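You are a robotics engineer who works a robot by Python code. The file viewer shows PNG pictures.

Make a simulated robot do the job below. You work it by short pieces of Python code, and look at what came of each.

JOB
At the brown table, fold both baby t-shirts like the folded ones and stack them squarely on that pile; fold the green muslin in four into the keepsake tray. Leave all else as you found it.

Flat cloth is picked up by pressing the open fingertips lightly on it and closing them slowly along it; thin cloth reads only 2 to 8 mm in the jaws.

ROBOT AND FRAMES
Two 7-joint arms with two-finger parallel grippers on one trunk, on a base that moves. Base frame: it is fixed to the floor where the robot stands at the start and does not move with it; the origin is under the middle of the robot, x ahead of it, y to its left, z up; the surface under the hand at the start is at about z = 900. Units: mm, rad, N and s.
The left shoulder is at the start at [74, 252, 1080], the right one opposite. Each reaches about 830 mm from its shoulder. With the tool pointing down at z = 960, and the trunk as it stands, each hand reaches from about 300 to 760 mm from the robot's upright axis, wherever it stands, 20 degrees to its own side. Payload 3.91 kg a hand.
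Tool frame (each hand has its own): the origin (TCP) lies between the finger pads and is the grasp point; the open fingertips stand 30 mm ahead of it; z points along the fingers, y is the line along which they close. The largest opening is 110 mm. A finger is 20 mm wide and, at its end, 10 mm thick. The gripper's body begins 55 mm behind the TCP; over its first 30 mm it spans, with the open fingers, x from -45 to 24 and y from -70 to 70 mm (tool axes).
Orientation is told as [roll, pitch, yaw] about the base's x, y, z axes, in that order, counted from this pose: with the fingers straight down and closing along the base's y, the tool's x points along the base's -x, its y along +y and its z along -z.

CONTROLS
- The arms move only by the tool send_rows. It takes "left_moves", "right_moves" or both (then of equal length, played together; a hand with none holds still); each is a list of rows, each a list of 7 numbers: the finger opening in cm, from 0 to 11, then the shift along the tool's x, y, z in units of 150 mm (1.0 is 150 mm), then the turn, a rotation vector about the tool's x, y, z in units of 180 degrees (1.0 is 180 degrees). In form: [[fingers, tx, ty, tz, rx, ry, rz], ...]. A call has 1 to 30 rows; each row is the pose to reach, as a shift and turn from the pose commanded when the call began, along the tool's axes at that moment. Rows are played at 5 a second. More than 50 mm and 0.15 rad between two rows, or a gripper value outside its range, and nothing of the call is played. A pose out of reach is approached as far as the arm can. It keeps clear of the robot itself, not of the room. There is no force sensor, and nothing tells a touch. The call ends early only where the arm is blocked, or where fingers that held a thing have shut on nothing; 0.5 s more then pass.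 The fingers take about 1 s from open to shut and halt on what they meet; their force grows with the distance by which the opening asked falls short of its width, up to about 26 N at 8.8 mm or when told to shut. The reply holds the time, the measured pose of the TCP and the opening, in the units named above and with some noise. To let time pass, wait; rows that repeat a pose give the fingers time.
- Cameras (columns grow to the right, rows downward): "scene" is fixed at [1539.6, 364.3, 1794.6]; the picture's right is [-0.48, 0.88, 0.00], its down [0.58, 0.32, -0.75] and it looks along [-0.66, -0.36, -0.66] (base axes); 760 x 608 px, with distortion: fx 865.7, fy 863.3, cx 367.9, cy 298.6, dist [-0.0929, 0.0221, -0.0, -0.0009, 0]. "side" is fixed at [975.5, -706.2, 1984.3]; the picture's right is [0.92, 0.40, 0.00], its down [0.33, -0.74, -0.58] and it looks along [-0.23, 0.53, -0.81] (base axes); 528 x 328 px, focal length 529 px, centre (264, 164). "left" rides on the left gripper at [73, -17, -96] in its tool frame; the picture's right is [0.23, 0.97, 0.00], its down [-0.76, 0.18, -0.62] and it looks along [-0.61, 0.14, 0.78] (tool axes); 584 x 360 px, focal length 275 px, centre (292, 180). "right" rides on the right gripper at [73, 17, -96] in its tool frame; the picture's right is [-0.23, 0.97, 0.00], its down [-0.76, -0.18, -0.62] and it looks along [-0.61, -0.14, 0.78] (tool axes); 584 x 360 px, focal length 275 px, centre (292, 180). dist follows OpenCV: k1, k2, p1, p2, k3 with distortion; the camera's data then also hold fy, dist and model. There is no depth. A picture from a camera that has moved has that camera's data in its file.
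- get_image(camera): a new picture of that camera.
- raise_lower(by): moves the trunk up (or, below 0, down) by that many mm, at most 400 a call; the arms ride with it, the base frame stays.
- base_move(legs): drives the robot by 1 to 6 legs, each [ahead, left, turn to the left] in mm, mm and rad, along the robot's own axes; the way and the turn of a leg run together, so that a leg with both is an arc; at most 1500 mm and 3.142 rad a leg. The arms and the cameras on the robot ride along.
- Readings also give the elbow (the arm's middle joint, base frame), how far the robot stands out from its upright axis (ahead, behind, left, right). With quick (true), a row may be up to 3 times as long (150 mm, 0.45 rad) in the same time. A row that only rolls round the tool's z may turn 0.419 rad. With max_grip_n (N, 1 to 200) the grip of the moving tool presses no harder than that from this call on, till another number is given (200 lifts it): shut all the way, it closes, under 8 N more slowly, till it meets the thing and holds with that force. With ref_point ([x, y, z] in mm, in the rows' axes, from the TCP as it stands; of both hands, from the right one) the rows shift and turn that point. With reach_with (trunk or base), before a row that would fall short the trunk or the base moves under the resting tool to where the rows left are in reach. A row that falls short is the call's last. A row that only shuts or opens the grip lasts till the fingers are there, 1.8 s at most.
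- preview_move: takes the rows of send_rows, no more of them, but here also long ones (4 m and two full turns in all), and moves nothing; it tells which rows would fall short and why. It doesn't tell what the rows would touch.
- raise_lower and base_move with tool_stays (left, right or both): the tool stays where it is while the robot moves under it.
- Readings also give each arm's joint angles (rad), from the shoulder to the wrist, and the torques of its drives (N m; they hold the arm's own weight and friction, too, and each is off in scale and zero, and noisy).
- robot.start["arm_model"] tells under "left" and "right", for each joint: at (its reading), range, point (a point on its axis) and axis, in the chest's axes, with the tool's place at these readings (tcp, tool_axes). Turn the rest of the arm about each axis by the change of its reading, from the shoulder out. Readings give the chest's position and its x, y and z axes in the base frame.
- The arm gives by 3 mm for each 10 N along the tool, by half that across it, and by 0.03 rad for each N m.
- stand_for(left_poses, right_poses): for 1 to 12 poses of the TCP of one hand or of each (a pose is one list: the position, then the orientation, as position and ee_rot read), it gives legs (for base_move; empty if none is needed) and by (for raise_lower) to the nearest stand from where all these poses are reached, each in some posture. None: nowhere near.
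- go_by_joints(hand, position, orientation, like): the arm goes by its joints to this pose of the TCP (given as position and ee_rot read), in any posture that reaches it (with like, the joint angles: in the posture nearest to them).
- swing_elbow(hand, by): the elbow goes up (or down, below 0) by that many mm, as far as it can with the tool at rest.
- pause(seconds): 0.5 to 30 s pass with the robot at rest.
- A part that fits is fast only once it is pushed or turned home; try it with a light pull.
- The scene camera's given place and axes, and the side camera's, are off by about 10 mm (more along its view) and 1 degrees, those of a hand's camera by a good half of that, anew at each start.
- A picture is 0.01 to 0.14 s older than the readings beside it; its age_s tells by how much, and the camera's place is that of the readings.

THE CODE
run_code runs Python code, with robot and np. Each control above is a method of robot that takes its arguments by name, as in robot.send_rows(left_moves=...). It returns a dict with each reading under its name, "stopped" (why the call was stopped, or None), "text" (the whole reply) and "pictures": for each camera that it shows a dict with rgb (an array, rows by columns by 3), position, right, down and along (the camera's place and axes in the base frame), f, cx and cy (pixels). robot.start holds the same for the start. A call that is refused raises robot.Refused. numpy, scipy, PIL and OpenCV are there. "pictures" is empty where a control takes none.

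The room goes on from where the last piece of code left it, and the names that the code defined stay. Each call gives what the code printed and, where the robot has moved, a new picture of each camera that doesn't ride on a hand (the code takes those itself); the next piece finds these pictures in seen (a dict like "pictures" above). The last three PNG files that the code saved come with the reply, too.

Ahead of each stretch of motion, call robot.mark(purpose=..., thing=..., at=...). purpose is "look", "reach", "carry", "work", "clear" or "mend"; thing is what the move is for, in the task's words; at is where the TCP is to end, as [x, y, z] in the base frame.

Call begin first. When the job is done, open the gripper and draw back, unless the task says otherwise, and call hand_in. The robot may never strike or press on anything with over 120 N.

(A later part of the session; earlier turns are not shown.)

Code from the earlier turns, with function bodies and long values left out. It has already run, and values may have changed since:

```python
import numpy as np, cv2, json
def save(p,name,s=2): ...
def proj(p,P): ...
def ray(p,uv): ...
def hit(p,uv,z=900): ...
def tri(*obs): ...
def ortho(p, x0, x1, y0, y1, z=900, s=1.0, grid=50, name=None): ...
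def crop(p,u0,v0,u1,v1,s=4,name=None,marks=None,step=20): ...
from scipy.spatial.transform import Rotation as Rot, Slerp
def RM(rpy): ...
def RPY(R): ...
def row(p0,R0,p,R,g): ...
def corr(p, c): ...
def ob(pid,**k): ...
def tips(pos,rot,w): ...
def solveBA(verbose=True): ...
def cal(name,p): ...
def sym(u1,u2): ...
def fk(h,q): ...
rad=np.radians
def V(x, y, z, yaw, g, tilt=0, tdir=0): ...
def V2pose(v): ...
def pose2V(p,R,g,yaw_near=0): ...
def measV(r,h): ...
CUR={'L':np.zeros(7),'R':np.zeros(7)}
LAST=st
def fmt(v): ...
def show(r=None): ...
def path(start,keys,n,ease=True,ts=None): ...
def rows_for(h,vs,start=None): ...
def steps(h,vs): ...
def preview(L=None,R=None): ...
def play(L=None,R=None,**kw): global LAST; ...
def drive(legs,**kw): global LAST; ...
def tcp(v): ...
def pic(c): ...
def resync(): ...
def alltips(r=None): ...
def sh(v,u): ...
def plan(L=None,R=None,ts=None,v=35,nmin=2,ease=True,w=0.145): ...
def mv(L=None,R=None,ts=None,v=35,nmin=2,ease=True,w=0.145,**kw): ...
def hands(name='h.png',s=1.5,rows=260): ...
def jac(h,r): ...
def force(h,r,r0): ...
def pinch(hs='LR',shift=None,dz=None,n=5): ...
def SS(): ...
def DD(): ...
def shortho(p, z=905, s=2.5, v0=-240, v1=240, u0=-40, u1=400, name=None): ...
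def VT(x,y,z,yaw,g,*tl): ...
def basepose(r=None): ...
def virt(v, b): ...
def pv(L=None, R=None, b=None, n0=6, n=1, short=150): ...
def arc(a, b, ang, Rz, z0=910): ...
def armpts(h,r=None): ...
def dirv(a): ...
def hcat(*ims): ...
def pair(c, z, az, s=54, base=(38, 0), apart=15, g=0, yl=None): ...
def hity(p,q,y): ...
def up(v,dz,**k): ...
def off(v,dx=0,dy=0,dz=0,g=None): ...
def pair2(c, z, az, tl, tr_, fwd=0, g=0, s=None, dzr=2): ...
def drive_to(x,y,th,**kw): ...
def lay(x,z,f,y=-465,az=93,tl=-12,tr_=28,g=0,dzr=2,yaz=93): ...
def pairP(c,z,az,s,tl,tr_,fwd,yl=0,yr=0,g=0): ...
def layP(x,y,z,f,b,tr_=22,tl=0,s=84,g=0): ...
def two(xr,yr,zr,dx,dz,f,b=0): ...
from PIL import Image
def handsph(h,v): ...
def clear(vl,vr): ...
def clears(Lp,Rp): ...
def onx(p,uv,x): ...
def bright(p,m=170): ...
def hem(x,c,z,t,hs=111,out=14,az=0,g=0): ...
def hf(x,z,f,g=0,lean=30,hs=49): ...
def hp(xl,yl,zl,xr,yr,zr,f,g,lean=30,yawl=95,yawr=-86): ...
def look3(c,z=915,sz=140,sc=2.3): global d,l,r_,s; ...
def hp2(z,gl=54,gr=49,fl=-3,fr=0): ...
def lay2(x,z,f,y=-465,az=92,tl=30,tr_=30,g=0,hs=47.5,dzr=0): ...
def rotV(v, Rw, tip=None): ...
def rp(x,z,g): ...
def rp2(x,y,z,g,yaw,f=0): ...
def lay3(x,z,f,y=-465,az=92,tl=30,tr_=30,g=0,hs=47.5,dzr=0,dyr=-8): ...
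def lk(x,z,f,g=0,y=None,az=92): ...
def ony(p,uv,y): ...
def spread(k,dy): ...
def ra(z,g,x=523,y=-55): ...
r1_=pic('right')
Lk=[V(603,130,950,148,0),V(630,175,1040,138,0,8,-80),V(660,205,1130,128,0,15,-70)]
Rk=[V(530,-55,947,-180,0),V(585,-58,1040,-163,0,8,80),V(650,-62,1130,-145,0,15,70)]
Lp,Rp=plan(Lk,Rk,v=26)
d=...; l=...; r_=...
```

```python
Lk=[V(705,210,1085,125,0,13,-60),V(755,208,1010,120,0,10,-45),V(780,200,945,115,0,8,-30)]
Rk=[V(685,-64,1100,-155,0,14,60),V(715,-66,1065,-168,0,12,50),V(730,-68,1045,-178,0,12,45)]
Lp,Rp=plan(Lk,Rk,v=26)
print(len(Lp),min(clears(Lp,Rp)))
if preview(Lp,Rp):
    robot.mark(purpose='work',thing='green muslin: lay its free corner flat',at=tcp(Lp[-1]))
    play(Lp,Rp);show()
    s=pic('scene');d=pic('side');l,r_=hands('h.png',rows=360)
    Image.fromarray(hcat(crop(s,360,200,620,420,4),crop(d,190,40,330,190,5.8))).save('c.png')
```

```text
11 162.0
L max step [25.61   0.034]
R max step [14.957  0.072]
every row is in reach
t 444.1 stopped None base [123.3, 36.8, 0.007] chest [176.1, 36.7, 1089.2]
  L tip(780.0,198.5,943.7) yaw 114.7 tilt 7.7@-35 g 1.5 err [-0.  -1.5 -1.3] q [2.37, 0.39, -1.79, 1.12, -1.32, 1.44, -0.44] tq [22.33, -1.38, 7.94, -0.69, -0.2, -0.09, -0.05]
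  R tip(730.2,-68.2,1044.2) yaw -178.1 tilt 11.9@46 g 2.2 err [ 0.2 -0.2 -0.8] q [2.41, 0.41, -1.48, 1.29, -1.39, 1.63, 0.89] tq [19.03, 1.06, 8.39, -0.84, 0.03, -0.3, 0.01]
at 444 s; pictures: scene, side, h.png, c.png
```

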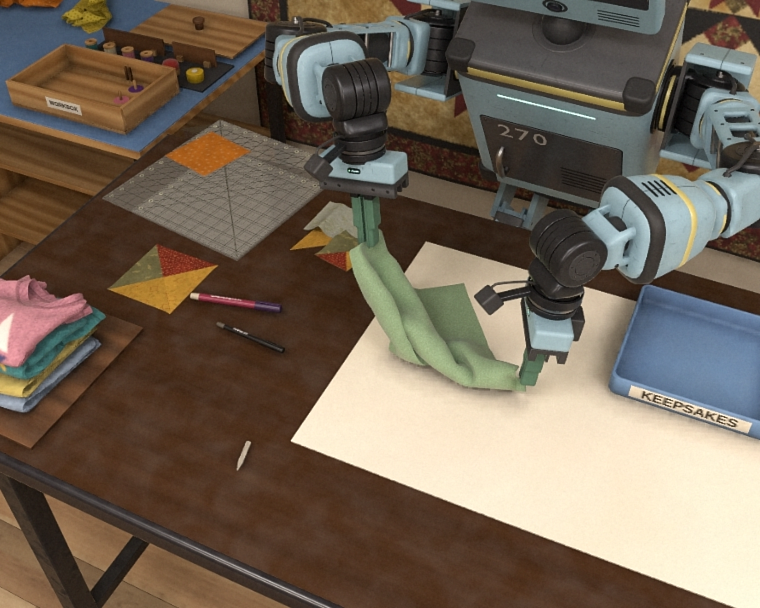

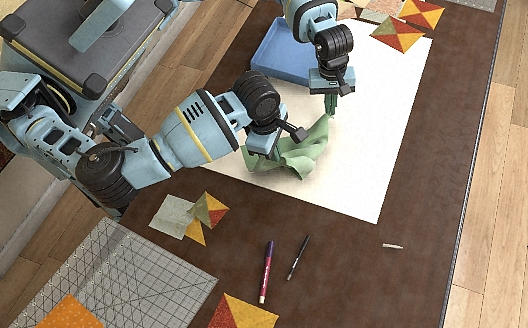

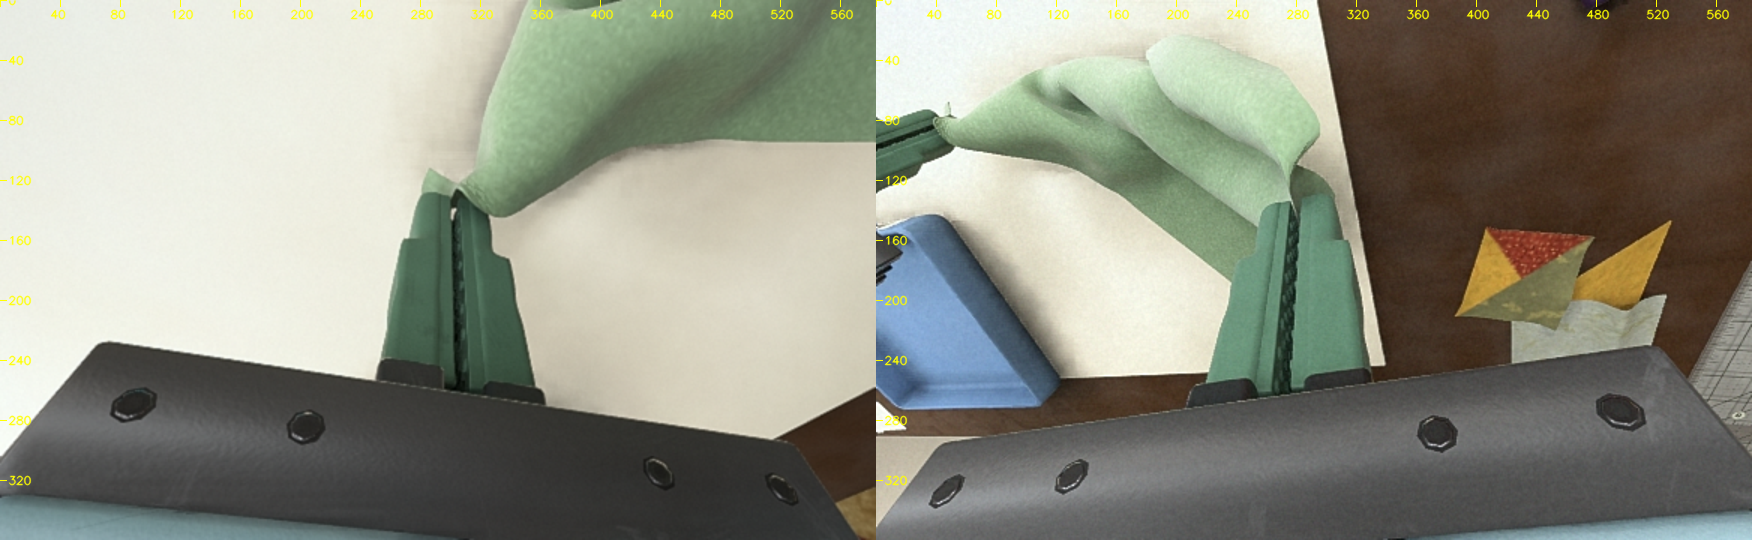

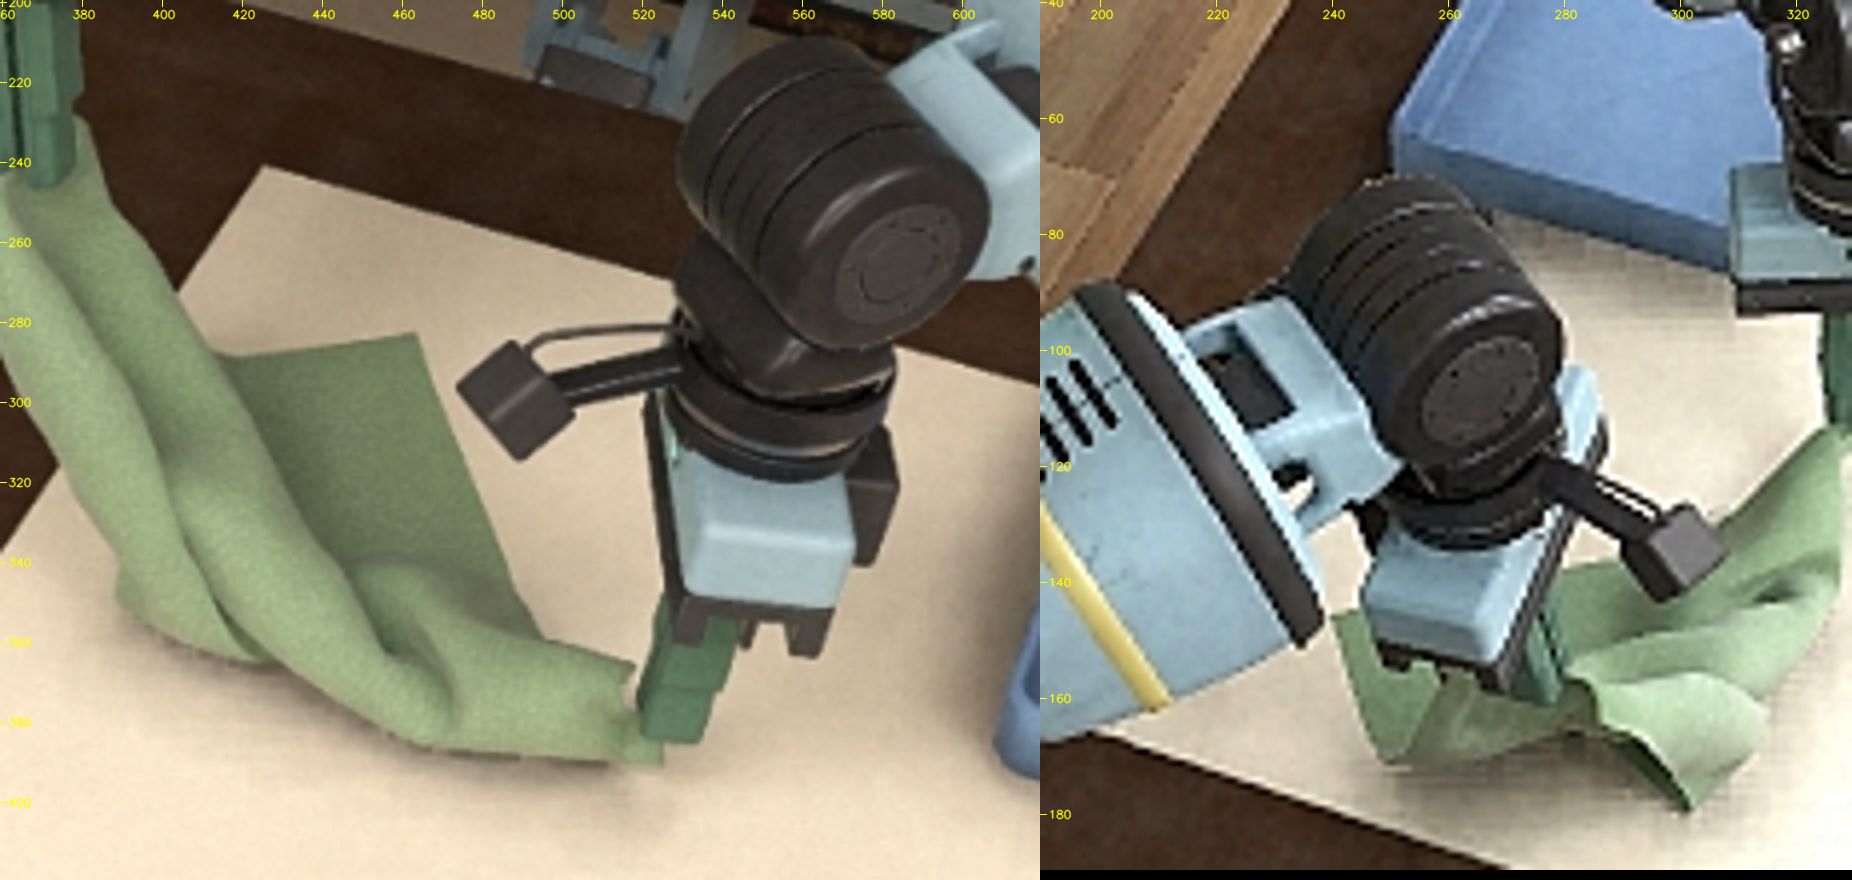

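```python
cD=tri((s,(463,282.7)),(d,(240,145.8))); print(cD,hit(s,(463,282.7),902),hit(d,(240,145.8),902))
e1=hit(s,(420,288.5),902); e2=hit(s,(487,345),902); c0=hit(s,(463,282.7),902)
print(np.degrees(np.arctan2(*(e1-c0)[[1,0]])),np.degrees(np.arctan2(*(e2-c0)[[1,0]])))
ortho(s,540,860,-120,240,z=902,s=2.5,grid=20,name='o.png');
```

```text
(array([593.5,  26.5, 903. ]), [0.7, 0.7]) [591.5586346   26.30897256 902.        ] [593.74961116  26.6644149  902.        ]
-51.968631277293014 37.379060378532685
at 444 s; pictures: o.png
```

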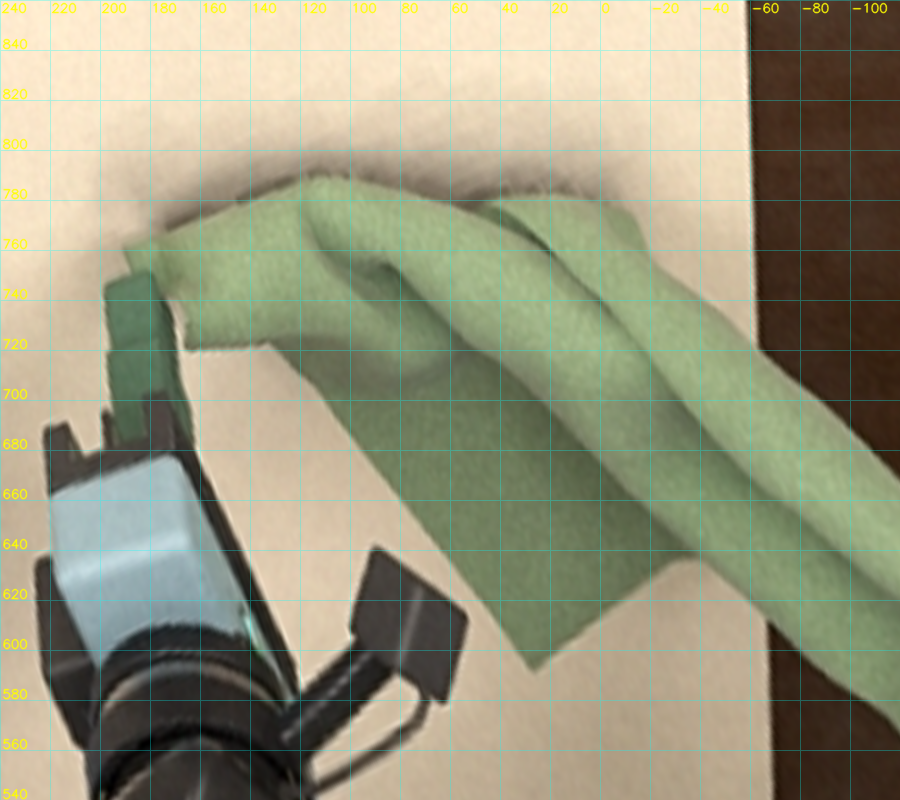

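```python
c=np.array([593,26.5])+27*dirv(-7)
v0=CUR['L'].copy()
rel=[off(v0,0,0,-8,g=0),off(v0,2,1,-12,g=16),off(v0,4,3,-6,g=28),off(v0,3,4,14,g=30)]
TL=V(c[0],c[1],917,83,30)
Lp=rel+path(rel[-1],[V(755,180,990,108,30,6,-30),V(670,80,990,93,30,2,-30),V(626,30,955,85,30),TL],12)
print([clear(v,CUR['R']) for v in Lp])
if preview(Lp,None):
    robot.mark(purpose='reach',thing='green muslin: the adjacent corner',at=tcp(TL))
    play(Lp,None);show()
    s=pic('scene');l,r_=hands('h.png',rows=260)
    ortho(l,560,680,-35,85,z=902.5,s=6,grid=10,name='o.png');
```

```text
[164.0, 167.0, 168.0, 163.0, 147.0, 127.0, 104.0, 75.0, 45.0, 17.0, -8.0, -14.0, 10.0, 12.0, 8.0, 9.0]
L max step [32.025  0.062]
every row is in reach
t 447.9 stopped None base [123.3, 36.8, 0.007] chest [175.9, 36.7, 1089.9]
  L tip(617.9,21.9,918.1) yaw 82.8 tilt 0.7@-178 g 30.8 err [-1.9 -1.3  1.1] q [2.4, 0.15, -1.76, 1.51, -1.27, 1.45, -0.39] tq [19.51, 0.62, 8.23, -1.77, -0.25, 0.08, 0.12]
  R tip(730.2,-68.2,1044.7) yaw -178.0 tilt 12.0@45 g 2.2 err [ 0.2 -0.2 -0.3] q [2.4, 0.41, -1.48, 1.29, -1.39, 1.63, 0.89] tq [18.55, 0.62, 8.14, -0.86, 0.11, -0.25, 0.03]
at 448 s; pictures: scene, side, h.png, o.png
```

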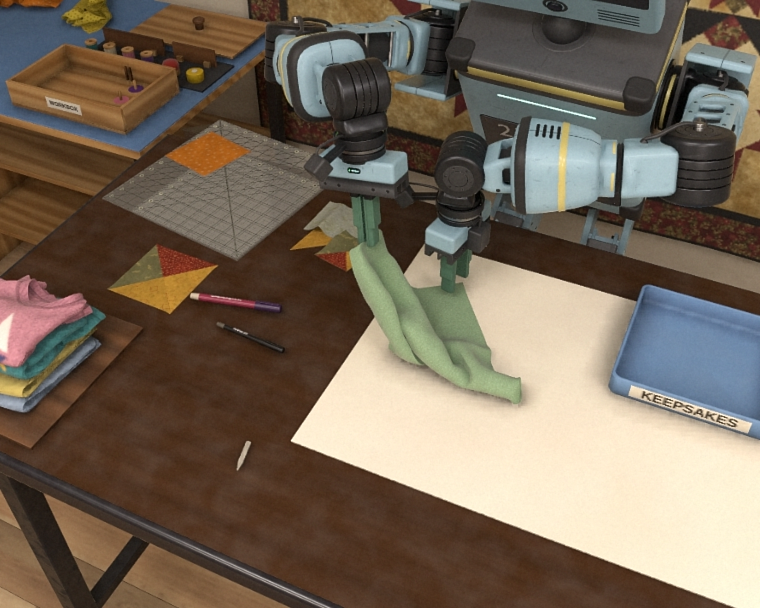

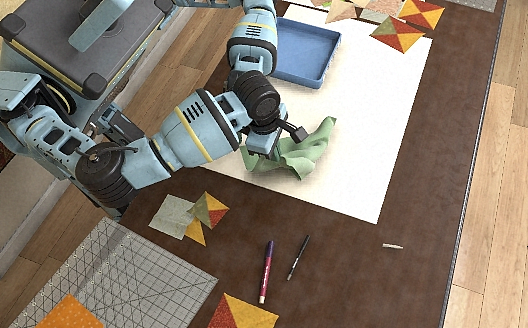

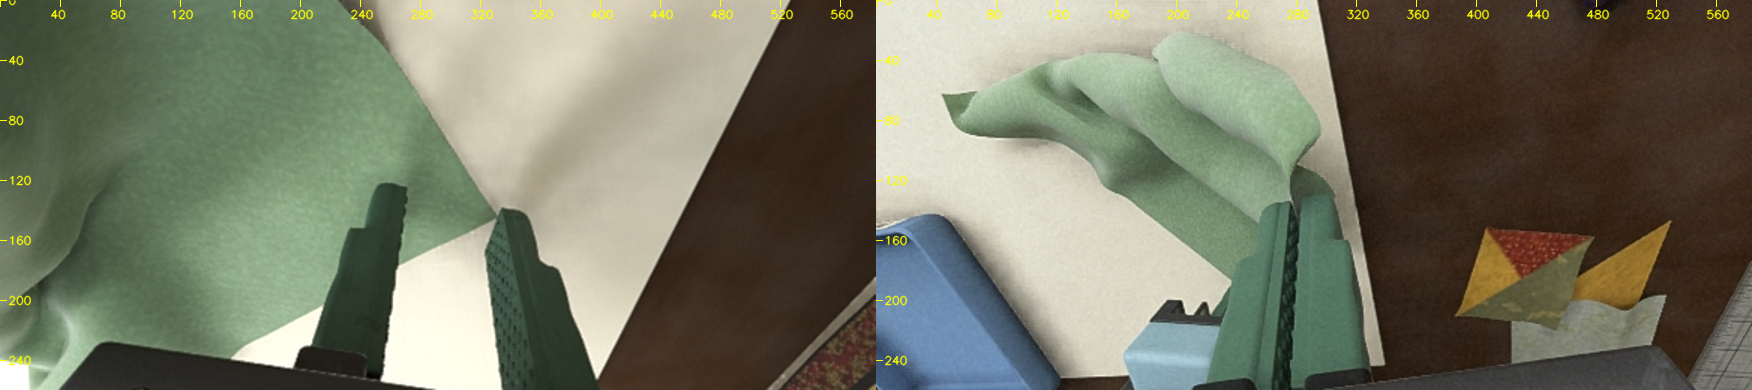

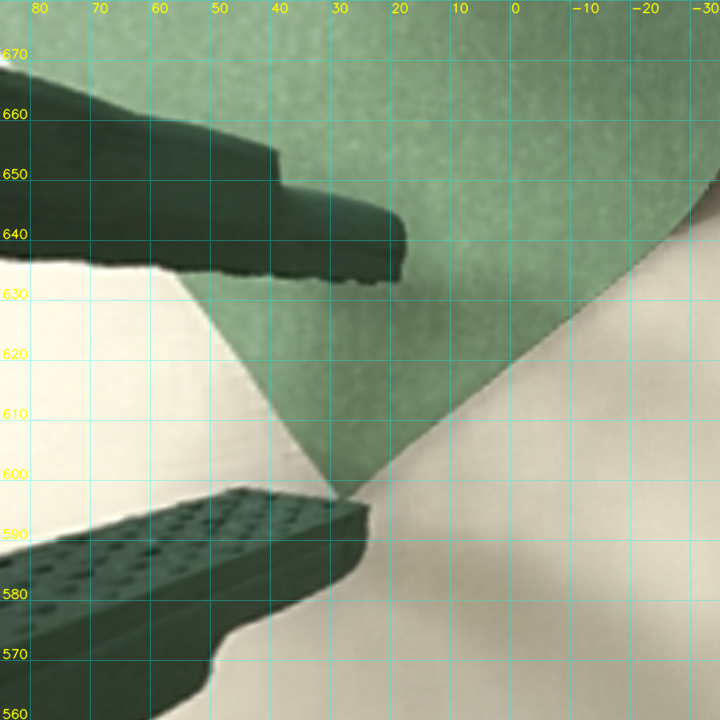

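```python
r0=LAST
Lp=[off(CUR['L'],3,1,-7),off(CUR['L'],4.5,2,-12),off(CUR['L'],4.5,2,-16.5)]
Rp=[off(CUR['R'],0,-5,-2),off(CUR['R'],0,-10,-4),off(CUR['R'],0,-12,-5)]
print(clears(Lp,Rp))
play(Lp,Rp);show(); print(force('L',LAST,r0))
l1=pic('left')
pinch('L',n=6);show()
l,r_=hands('h.png',rows=260)
Image.fromarray(hcat(ortho(l1,560,680,-35,85,z=902.5,s=6,grid=10),crop(l,200,60,400,220,4.4))).save('o.png')
```

```text
[12.0, 15.0, 18.0]
t 449.4 stopped None base [123.3, 36.8, 0.007] chest [175.6, 36.5, 1089.9]
  L tip(623.3,23.8,904.7) yaw 82.9 tilt 0.5@-103 g 26.9 err [-1.  -1.4  4.2] q [2.37, 0.16, -1.77, 1.51, -1.3, 1.42, -0.39] tq [17.6, 0.73, 5.93, -0.36, -0.08, 0.26, 0.13]
  R tip(730.4,-79.9,1040.3) yaw -178.0 tilt 12.0@45 g 2.2 err [0.4 0.1 0.3] q [2.4, 0.44, -1.48, 1.31, -1.4, 1.63, 0.88] tq [19.11, -0.21, 8.64, -1.02, 0.08, -0.18, 0.06]
[ 2.5 -2.7  4.3]
t 452.8 stopped None base [123.3, 36.8, 0.007] chest [175.6, 36.5, 1089.9]
  L tip(623.3,23.6,904.7) yaw 82.9 tilt 0.9@-137 g 0.0 err [-1.  -1.6  4.2] q [2.37, 0.16, -1.77, 1.5, -1.29, 1.43, -0.4] tq [17.32, 0.34, 6.53, -1.45, -0.02, 0.36, -0.03]
  R tip(730.4,-79.8,1040.5) yaw -178.0 tilt 12.0@45 g 2.2 err [0.4 0.2 0.5] q [2.4, 0.44, -1.48, 1.31, -1.4, 1.63, 0.88] tq [18.82, 0.2, 8.47, -1.08, 0.11, -0.17, 0.02]
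at 453 s; pictures: scene, side, h.png, o.png
```

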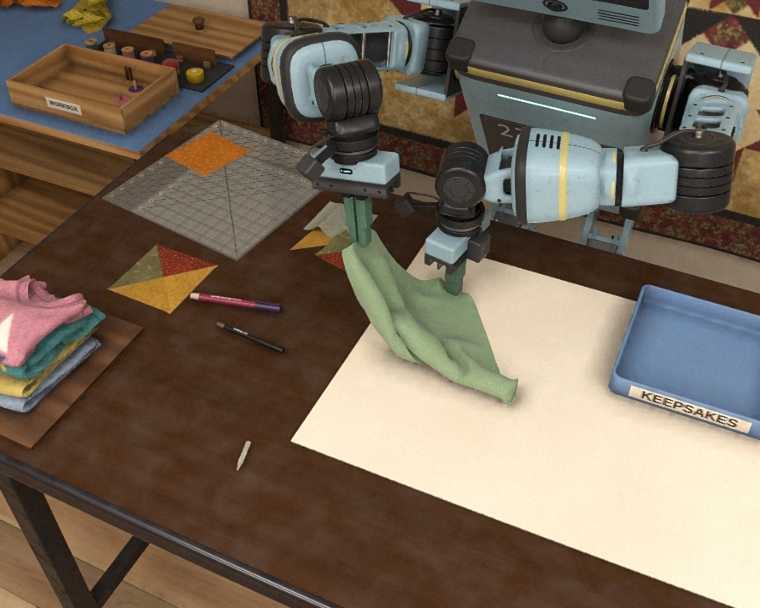

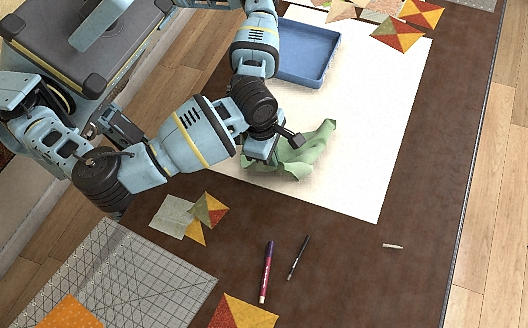

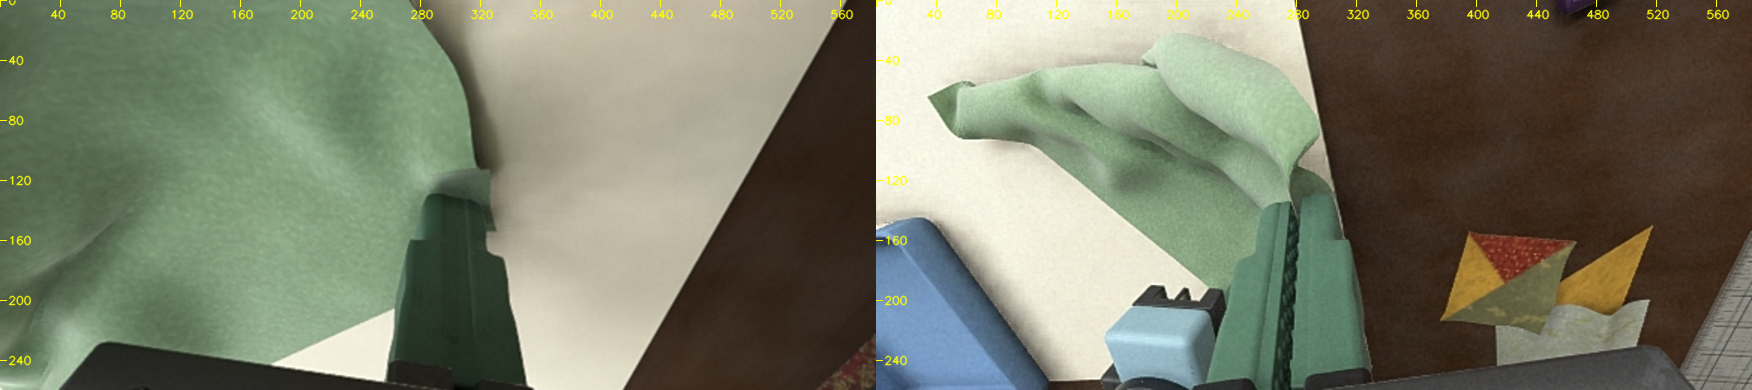

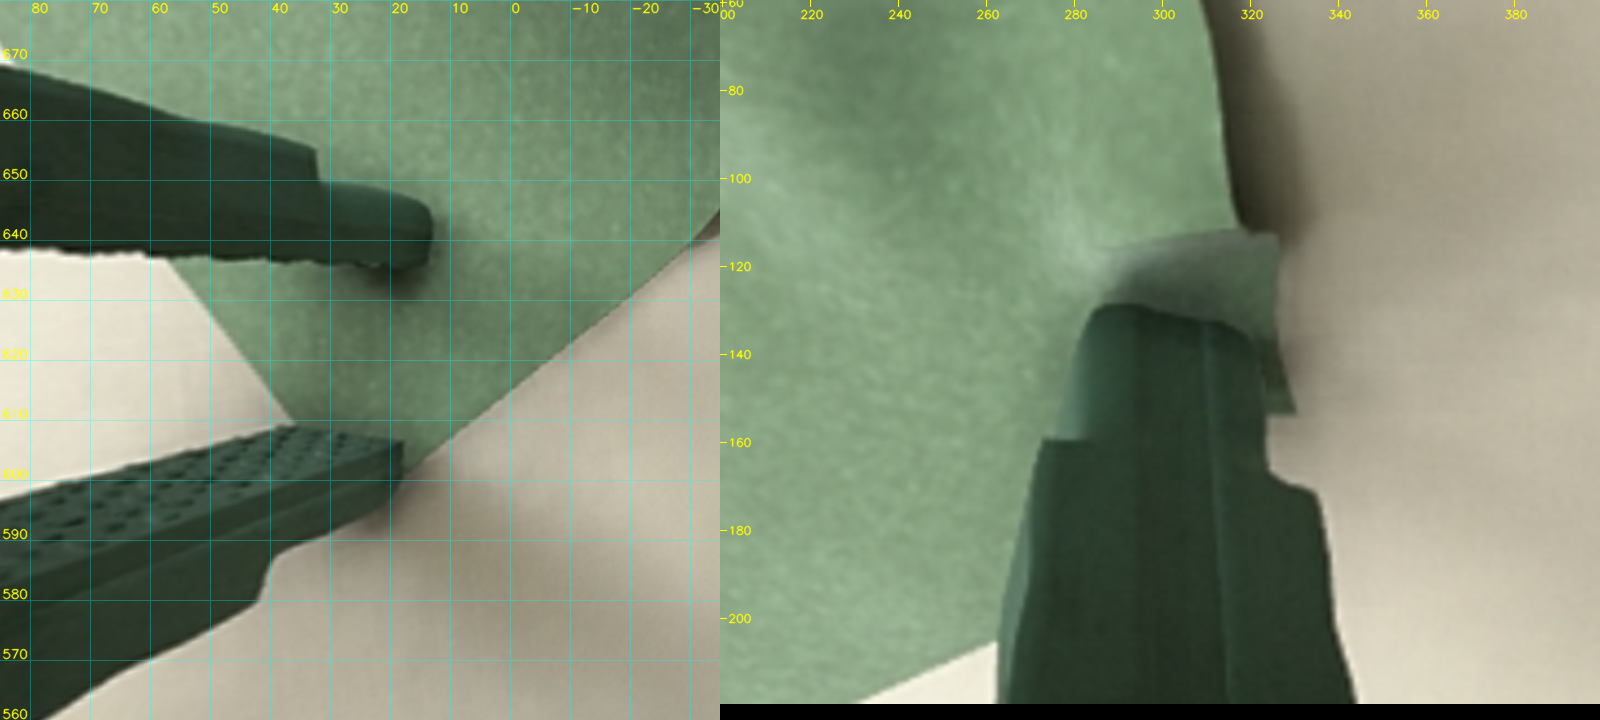

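```python
robot.mark(purpose='work',thing='green muslin: lift and spread',at=tcp(off(CUR['L'],0,10,22)))
play([off(CUR['L'],0,2,10),off(CUR['L'],0,6,20)],None);show()
s=pic('scene');l,r_=hands('h.png',rows=260)
Image.fromarray(hcat(ortho(l,560,680,-35,85,z=902.5,s=6,grid=10),crop(s,400,250,520,350,7))).save('o.png')
```

```text
t 453.7 stopped None base [123.3, 36.8, 0.007] chest [175.9, 36.6, 1089.9]
  L tip(623.1,29.9,922.3) yaw 83.0 tilt 1.1@-146 g 0.0 err [-1.2 -1.3  1.8] q [2.4, 0.17, -1.75, 1.5, -1.27, 1.46, -0.41] tq [20.58, 0.59, 8.24, -1.79, -0.1, 0.25, 0.08]
  R tip(730.8,-79.7,1040.4) yaw -178.0 tilt 12.0@45 g 2.2 err [0.8 0.3 0.4] q [2.4, 0.44, -1.48, 1.31, -1.4, 1.63, 0.88] tq [18.93, 0.12, 8.54, -1.01, 0.11, -0.22, 0.07]
at 454 s; pictures: scene, side, h.png, o.png
```

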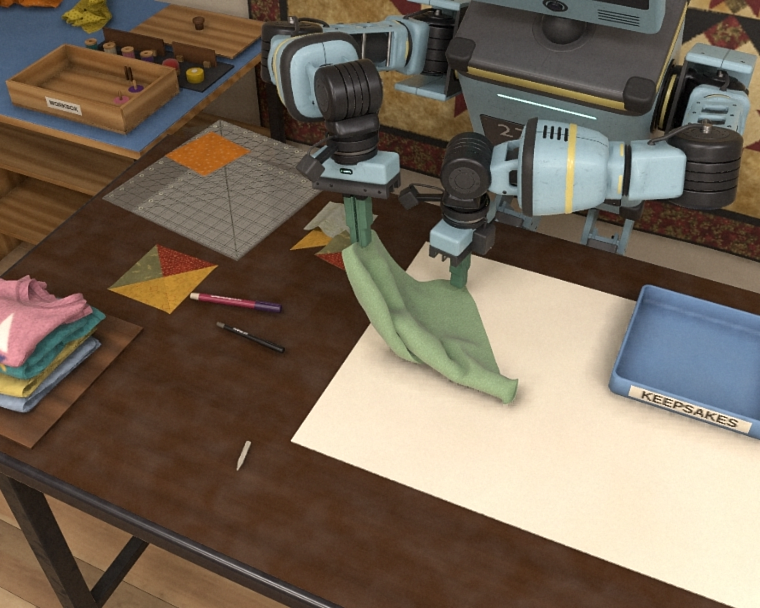

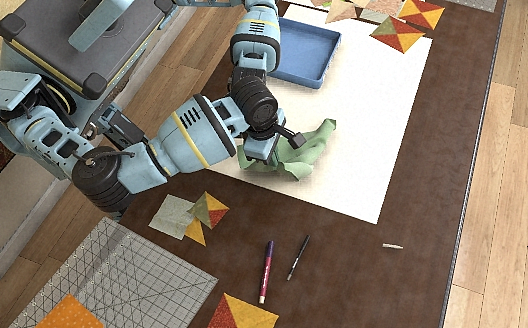

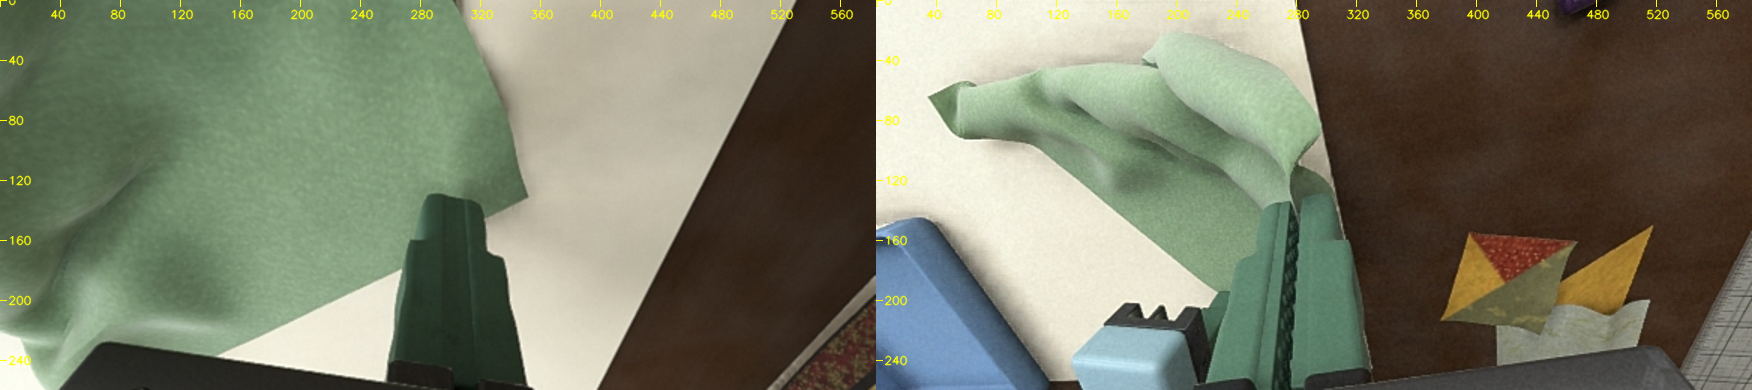

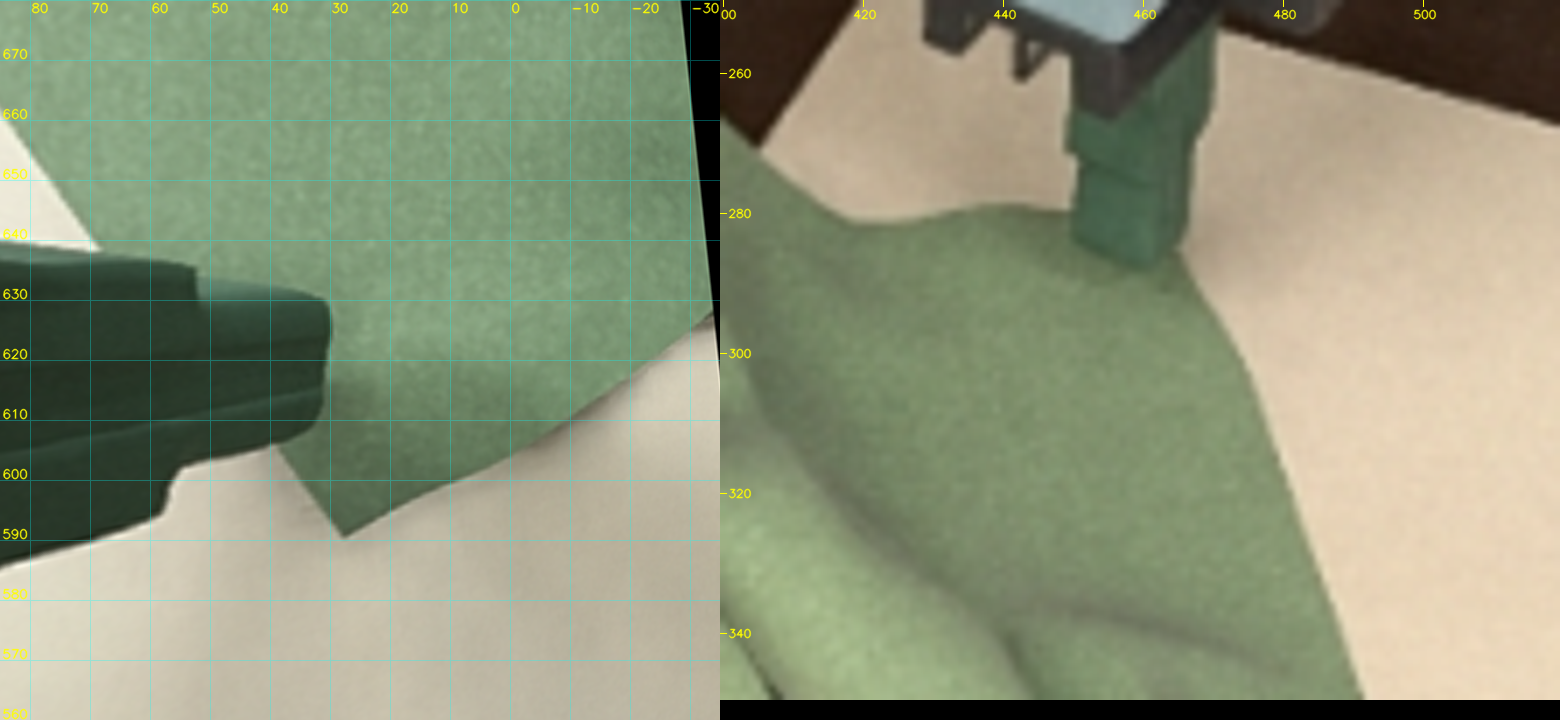

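```python
c=np.array([591,27.5])+30.5*dirv(-55)+11*dirv(35)
TL=V(c[0]+1,c[1]+1,914,35,36)
Lp,Rp=plan([V(620,20,928,60,30),TL],[off(CUR['R'],3,-8,0),off(CUR['R'],6,-16,0)],v=20)
cl=clears(Lp,Rp);print(cl)
if min(cl)>12 and preview(Lp,Rp):
    robot.mark(purpose='mend',thing='green muslin: the adjacent corner',at=tcp(TL))
    play(Lp,Rp);show()
    l,r_=hands('h.png',rows=260)
    ortho(l,560,680,-55,65,z=902.5,s=6,grid=10,name='o.png');
```

```text
[20.0, 20.0, 21.0, 22.0, 22.0, 23.0, 23.0, 24.0]
L max step [5.082 0.129]
R max step [2.637 0.   ]
every row is in reach
t 455.8 stopped None base [123.3, 36.8, 0.007] chest [176.0, 36.6, 1089.1]
  L tip(616.7,8.7,916.1) yaw 34.8 tilt 0.7@-164 g 34.7 err [-1.8 -1.1  2.1] q [2.35, 0.12, -1.7, 1.48, -1.32, 1.5, -1.2] tq [19.83, 0.57, 8.36, -1.74, -0.06, 0.14, 0.01]
  R tip(736.3,-96.1,1040.1) yaw -178.0 tilt 11.9@45 g 2.2 err [ 0.3 -0.1  0.1] q [2.4, 0.46, -1.48, 1.29, -1.4, 1.64, 0.84] tq [19.26, -0.33, 8.26, -0.83, 0.14, -0.23, 0.1]
at 456 s; pictures: scene, side, h.png, o.png
```

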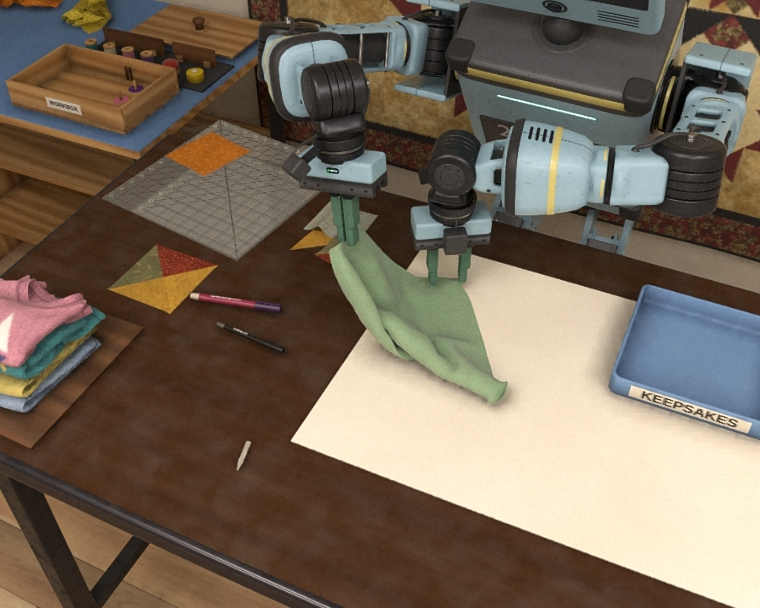

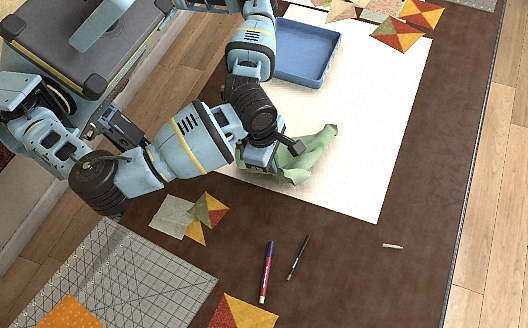

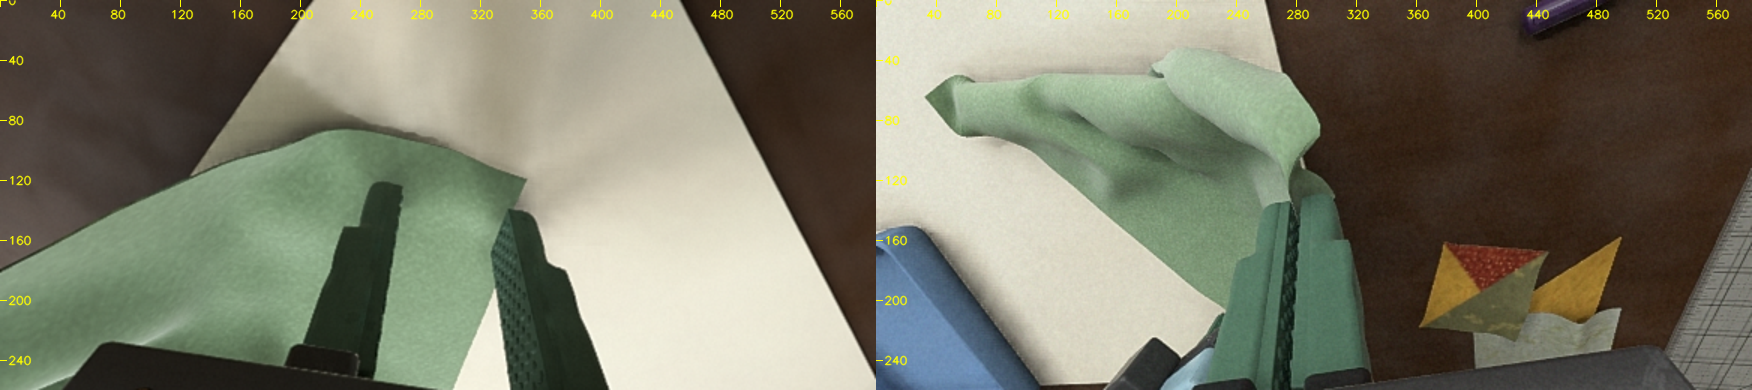

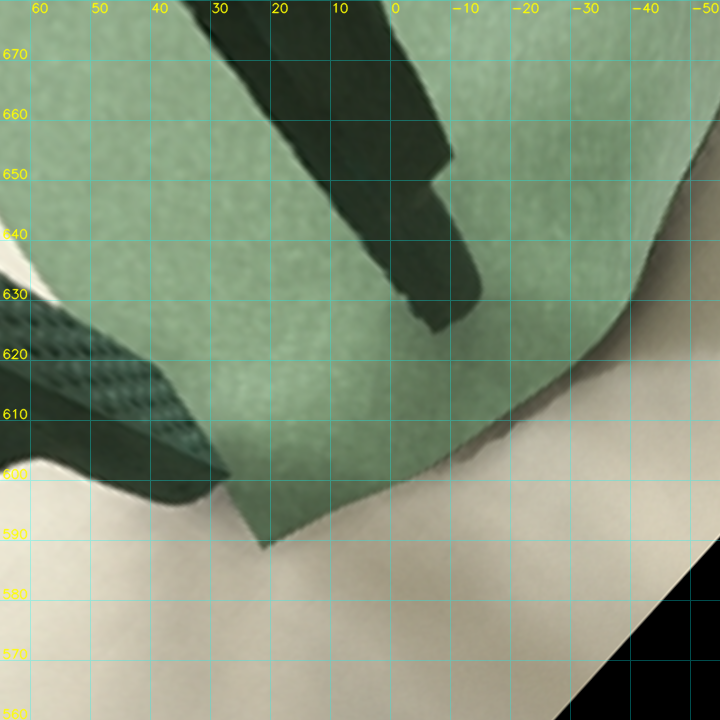

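```python
r0=LAST
play([off(CUR['L'],-1,-4,-5),off(CUR['L'],-1,-6,-10),off(CUR['L'],-1,-6,-14.5)],None); print(force('L',LAST,r0))
l1=pic('left')
pinch('L',n=7);show()
l,r_=hands('h.png',rows=260)
Image.fromarray(hcat(ortho(l1,560,680,-55,65,z=902.5,s=6,grid=10),crop(l,200,60,400,220,4.4))).save('o.png')
```

```text
[1.1 1.6 6.5]
t 470.0 stopped None base [123.3, 36.8, 0.007] chest [175.6, 36.7, 1089.1]
  L tip(616.2,2.3,904.5) yaw 34.7 tilt 0.6@-145 g 2.1 err [-1.3 -1.5  5. ] q [2.33, 0.1, -1.7, 1.47, -1.34, 1.48, -1.2] tq [16.71, -0.61, 6.78, -1.15, -0.21, -0.02, 0.04]
  R tip(735.9,-95.8,1040.3) yaw -178.0 tilt 11.9@45 g 2.2 err [-0.1  0.2  0.3] q [2.4, 0.46, -1.48, 1.29, -1.4, 1.64, 0.84] tq [19.06, 0.12, 8.34, -0.83, 0.05, -0.22, 0.02]
at 470 s; pictures: scene, side, h.png, o.png
```

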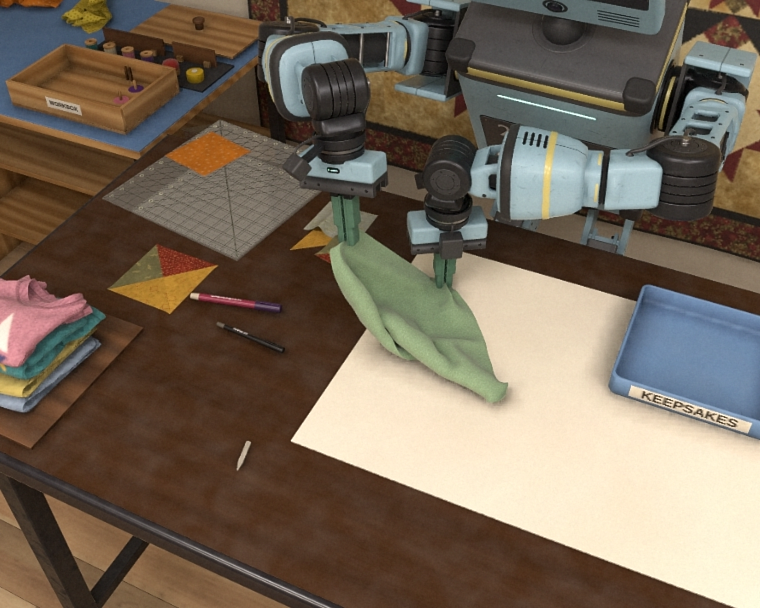

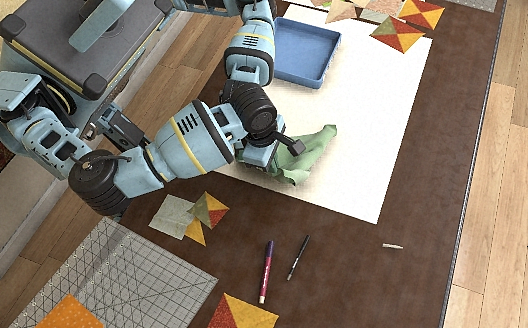

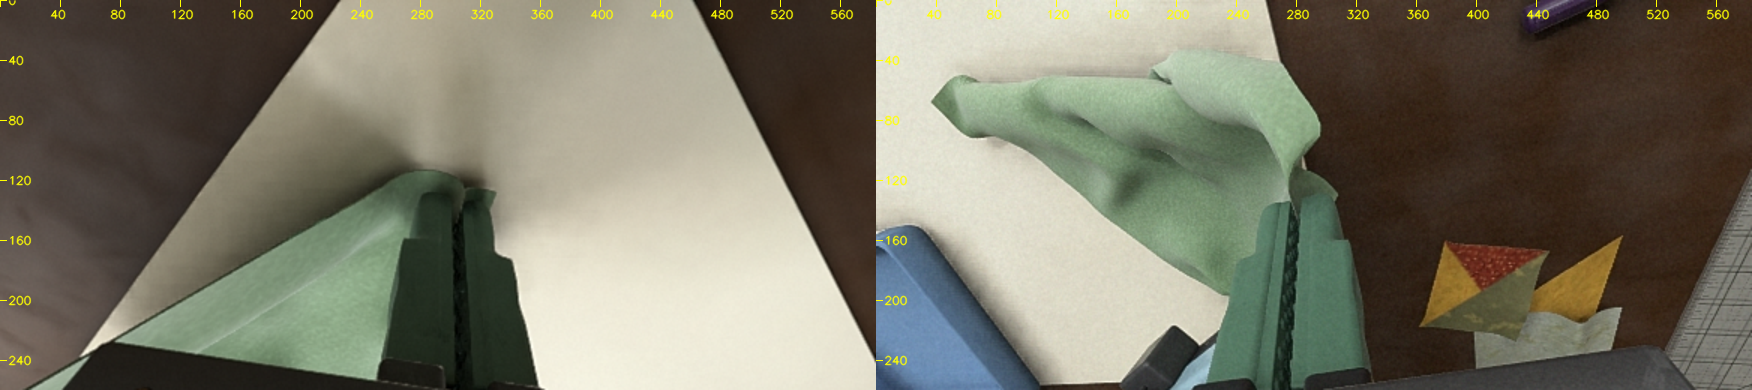

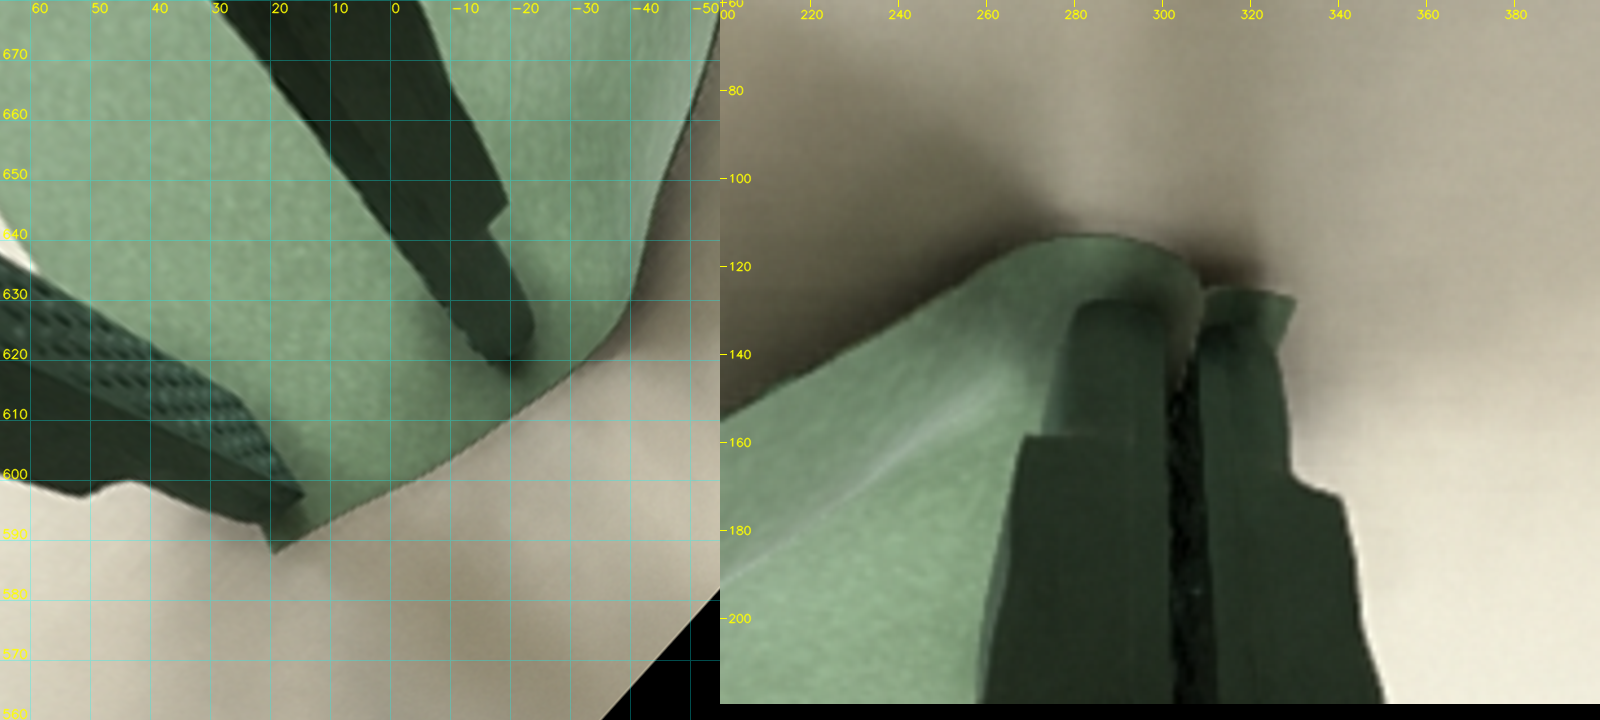

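```python
def mp(x,y,z,az=90,el=0,sep=204,lean=15,f=0,g=0,dyl=0,dyr=-18):
    # pair holding one edge; closing along that edge. az, el: direction right->left
    u=np.array([*(dirv(az)*np.cos(rad(el))),np.sin(rad(el))])*sep/2; c=np.array([x,y,z],float)
    Rw=Rot.from_rotvec(-rad(f)*np.array([*dirv(az),0])).as_matrix()
    a=VT(*(c+u),az-90+dyl,g,(lean,az+180)); b=VT(*(c-u),az-270+dyr,g,(lean,az))
    return rotV(a,Rw),rotV(b,Rw)
def go(ks,v=26,run=True,minc=20,mark=None,**kw):
    global Lp,Rp
    Lp,Rp=plan([k[0] for k in ks],[k[1] for k in ks],v=v,**kw)
    cl=min(clears(Lp,Rp)); sp=[round(float(np.linalg.norm(a[:3]-b[:3]))) for a,b in zip(Lp,Rp)]
    print('rows',len(Lp),'clear',cl,'sep',min(sp),max(sp))
    ok=preview(Lp,Rp) and cl>=minc
    if ok and run:
        if mark: robot.mark(purpose=mark[0],thing=mark[1],at=tcp(Lp[-1]))
        play(Lp,Rp);show()
    return ok
for F in (0,15):
    ks=[mp(672,-25,1010,az=130,el=-30,lean=6,dyl=-12,dyr=-42),mp(660,20,1080,az=112,el=-14,lean=12,f=F/2,dyl=-6,dyr=-30),mp(630,65,1160,az=97,el=-3,lean=17,f=F*.8),mp(605,88,1222,az=90,lean=20,f=F)]
    go(ks,run=False)
```

```text
rows 19 clear 33.0 sep 193 208
L max step [24.862  0.048]
R max step [17.819  0.067]
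every row is in reach
rows 19 clear 33.0 sep 193 208
L max step [24.852  0.057]
R max step [18.334  0.078]
every row is in reach
at 470 s; pictures: scene, side
```

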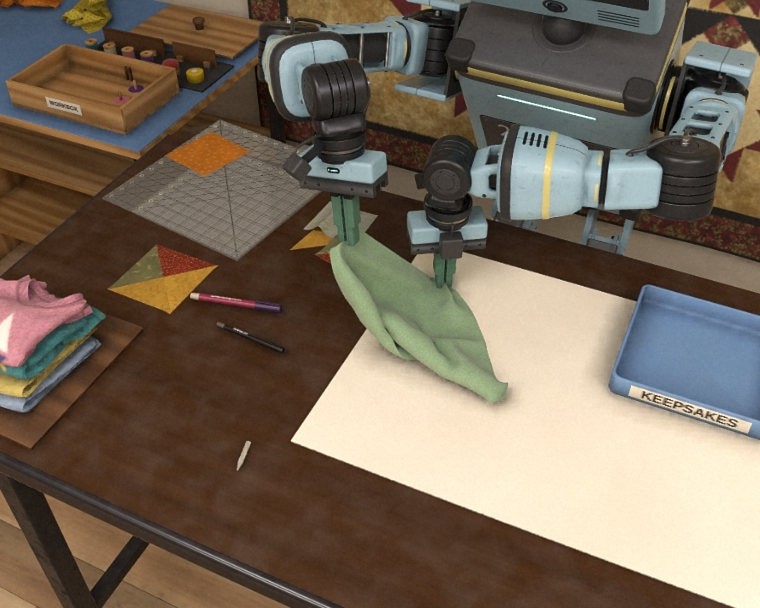

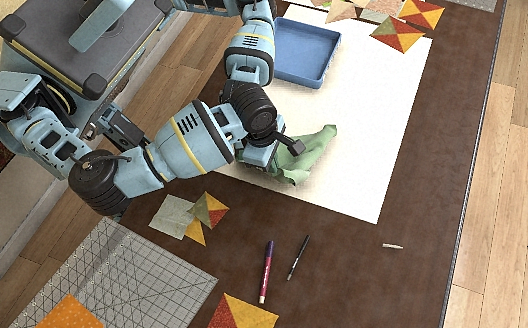

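```python
F=0
ks=[mp(672,-25,1010,az=130,el=-30,lean=6,dyl=-12,dyr=-42),mp(660,20,1080,az=112,el=-14,lean=12,f=F/2,dyl=-6,dyr=-30),mp(630,65,1160,az=97,el=-3,lean=17,f=F*.8),mp(605,88,1222,az=90,lean=20,f=F)]
go(ks,mark=('work','green muslin: lift and spread'))
s=pic('scene');d=pic('side');l,r_=hands('h.png',rows=360)
Image.fromarray(hcat(crop(s,380,60,660,340,3.3),crop(d,190,20,330,180,5.8))).save('c.png')
```

```text
rows 19 clear 33.0 sep 193 208
L max step [24.862  0.048]
R max step [17.819  0.067]
every row is in reach
t 474.3 stopped None base [123.3, 36.8, 0.007] chest [175.9, 37.0, 1089.8]
  L tip(608.0,190.9,1223.3) yaw -0.1 tilt 20.4@-93 g 2.0 err [3.  0.9 1.3] q [2.64, 0.56, -1.28, 1.29, -0.98, 1.93, -2.1] tq [17.56, -3.5, 6.71, -1.22, 0.06, -0.01, -0.08]
  R tip(605.4,-13.3,1221.7) yaw -198.1 tilt 19.8@90 g 2.2 err [ 0.4  0.7 -0.3] q [2.7, 0.36, -1.37, 1.25, -0.95, 1.79, 1.46] tq [16.23, 1.22, 6.86, -1.91, 0.22, -0.36, 0.08]
at 475 s; pictures: scene, side, h.png, c.png
```

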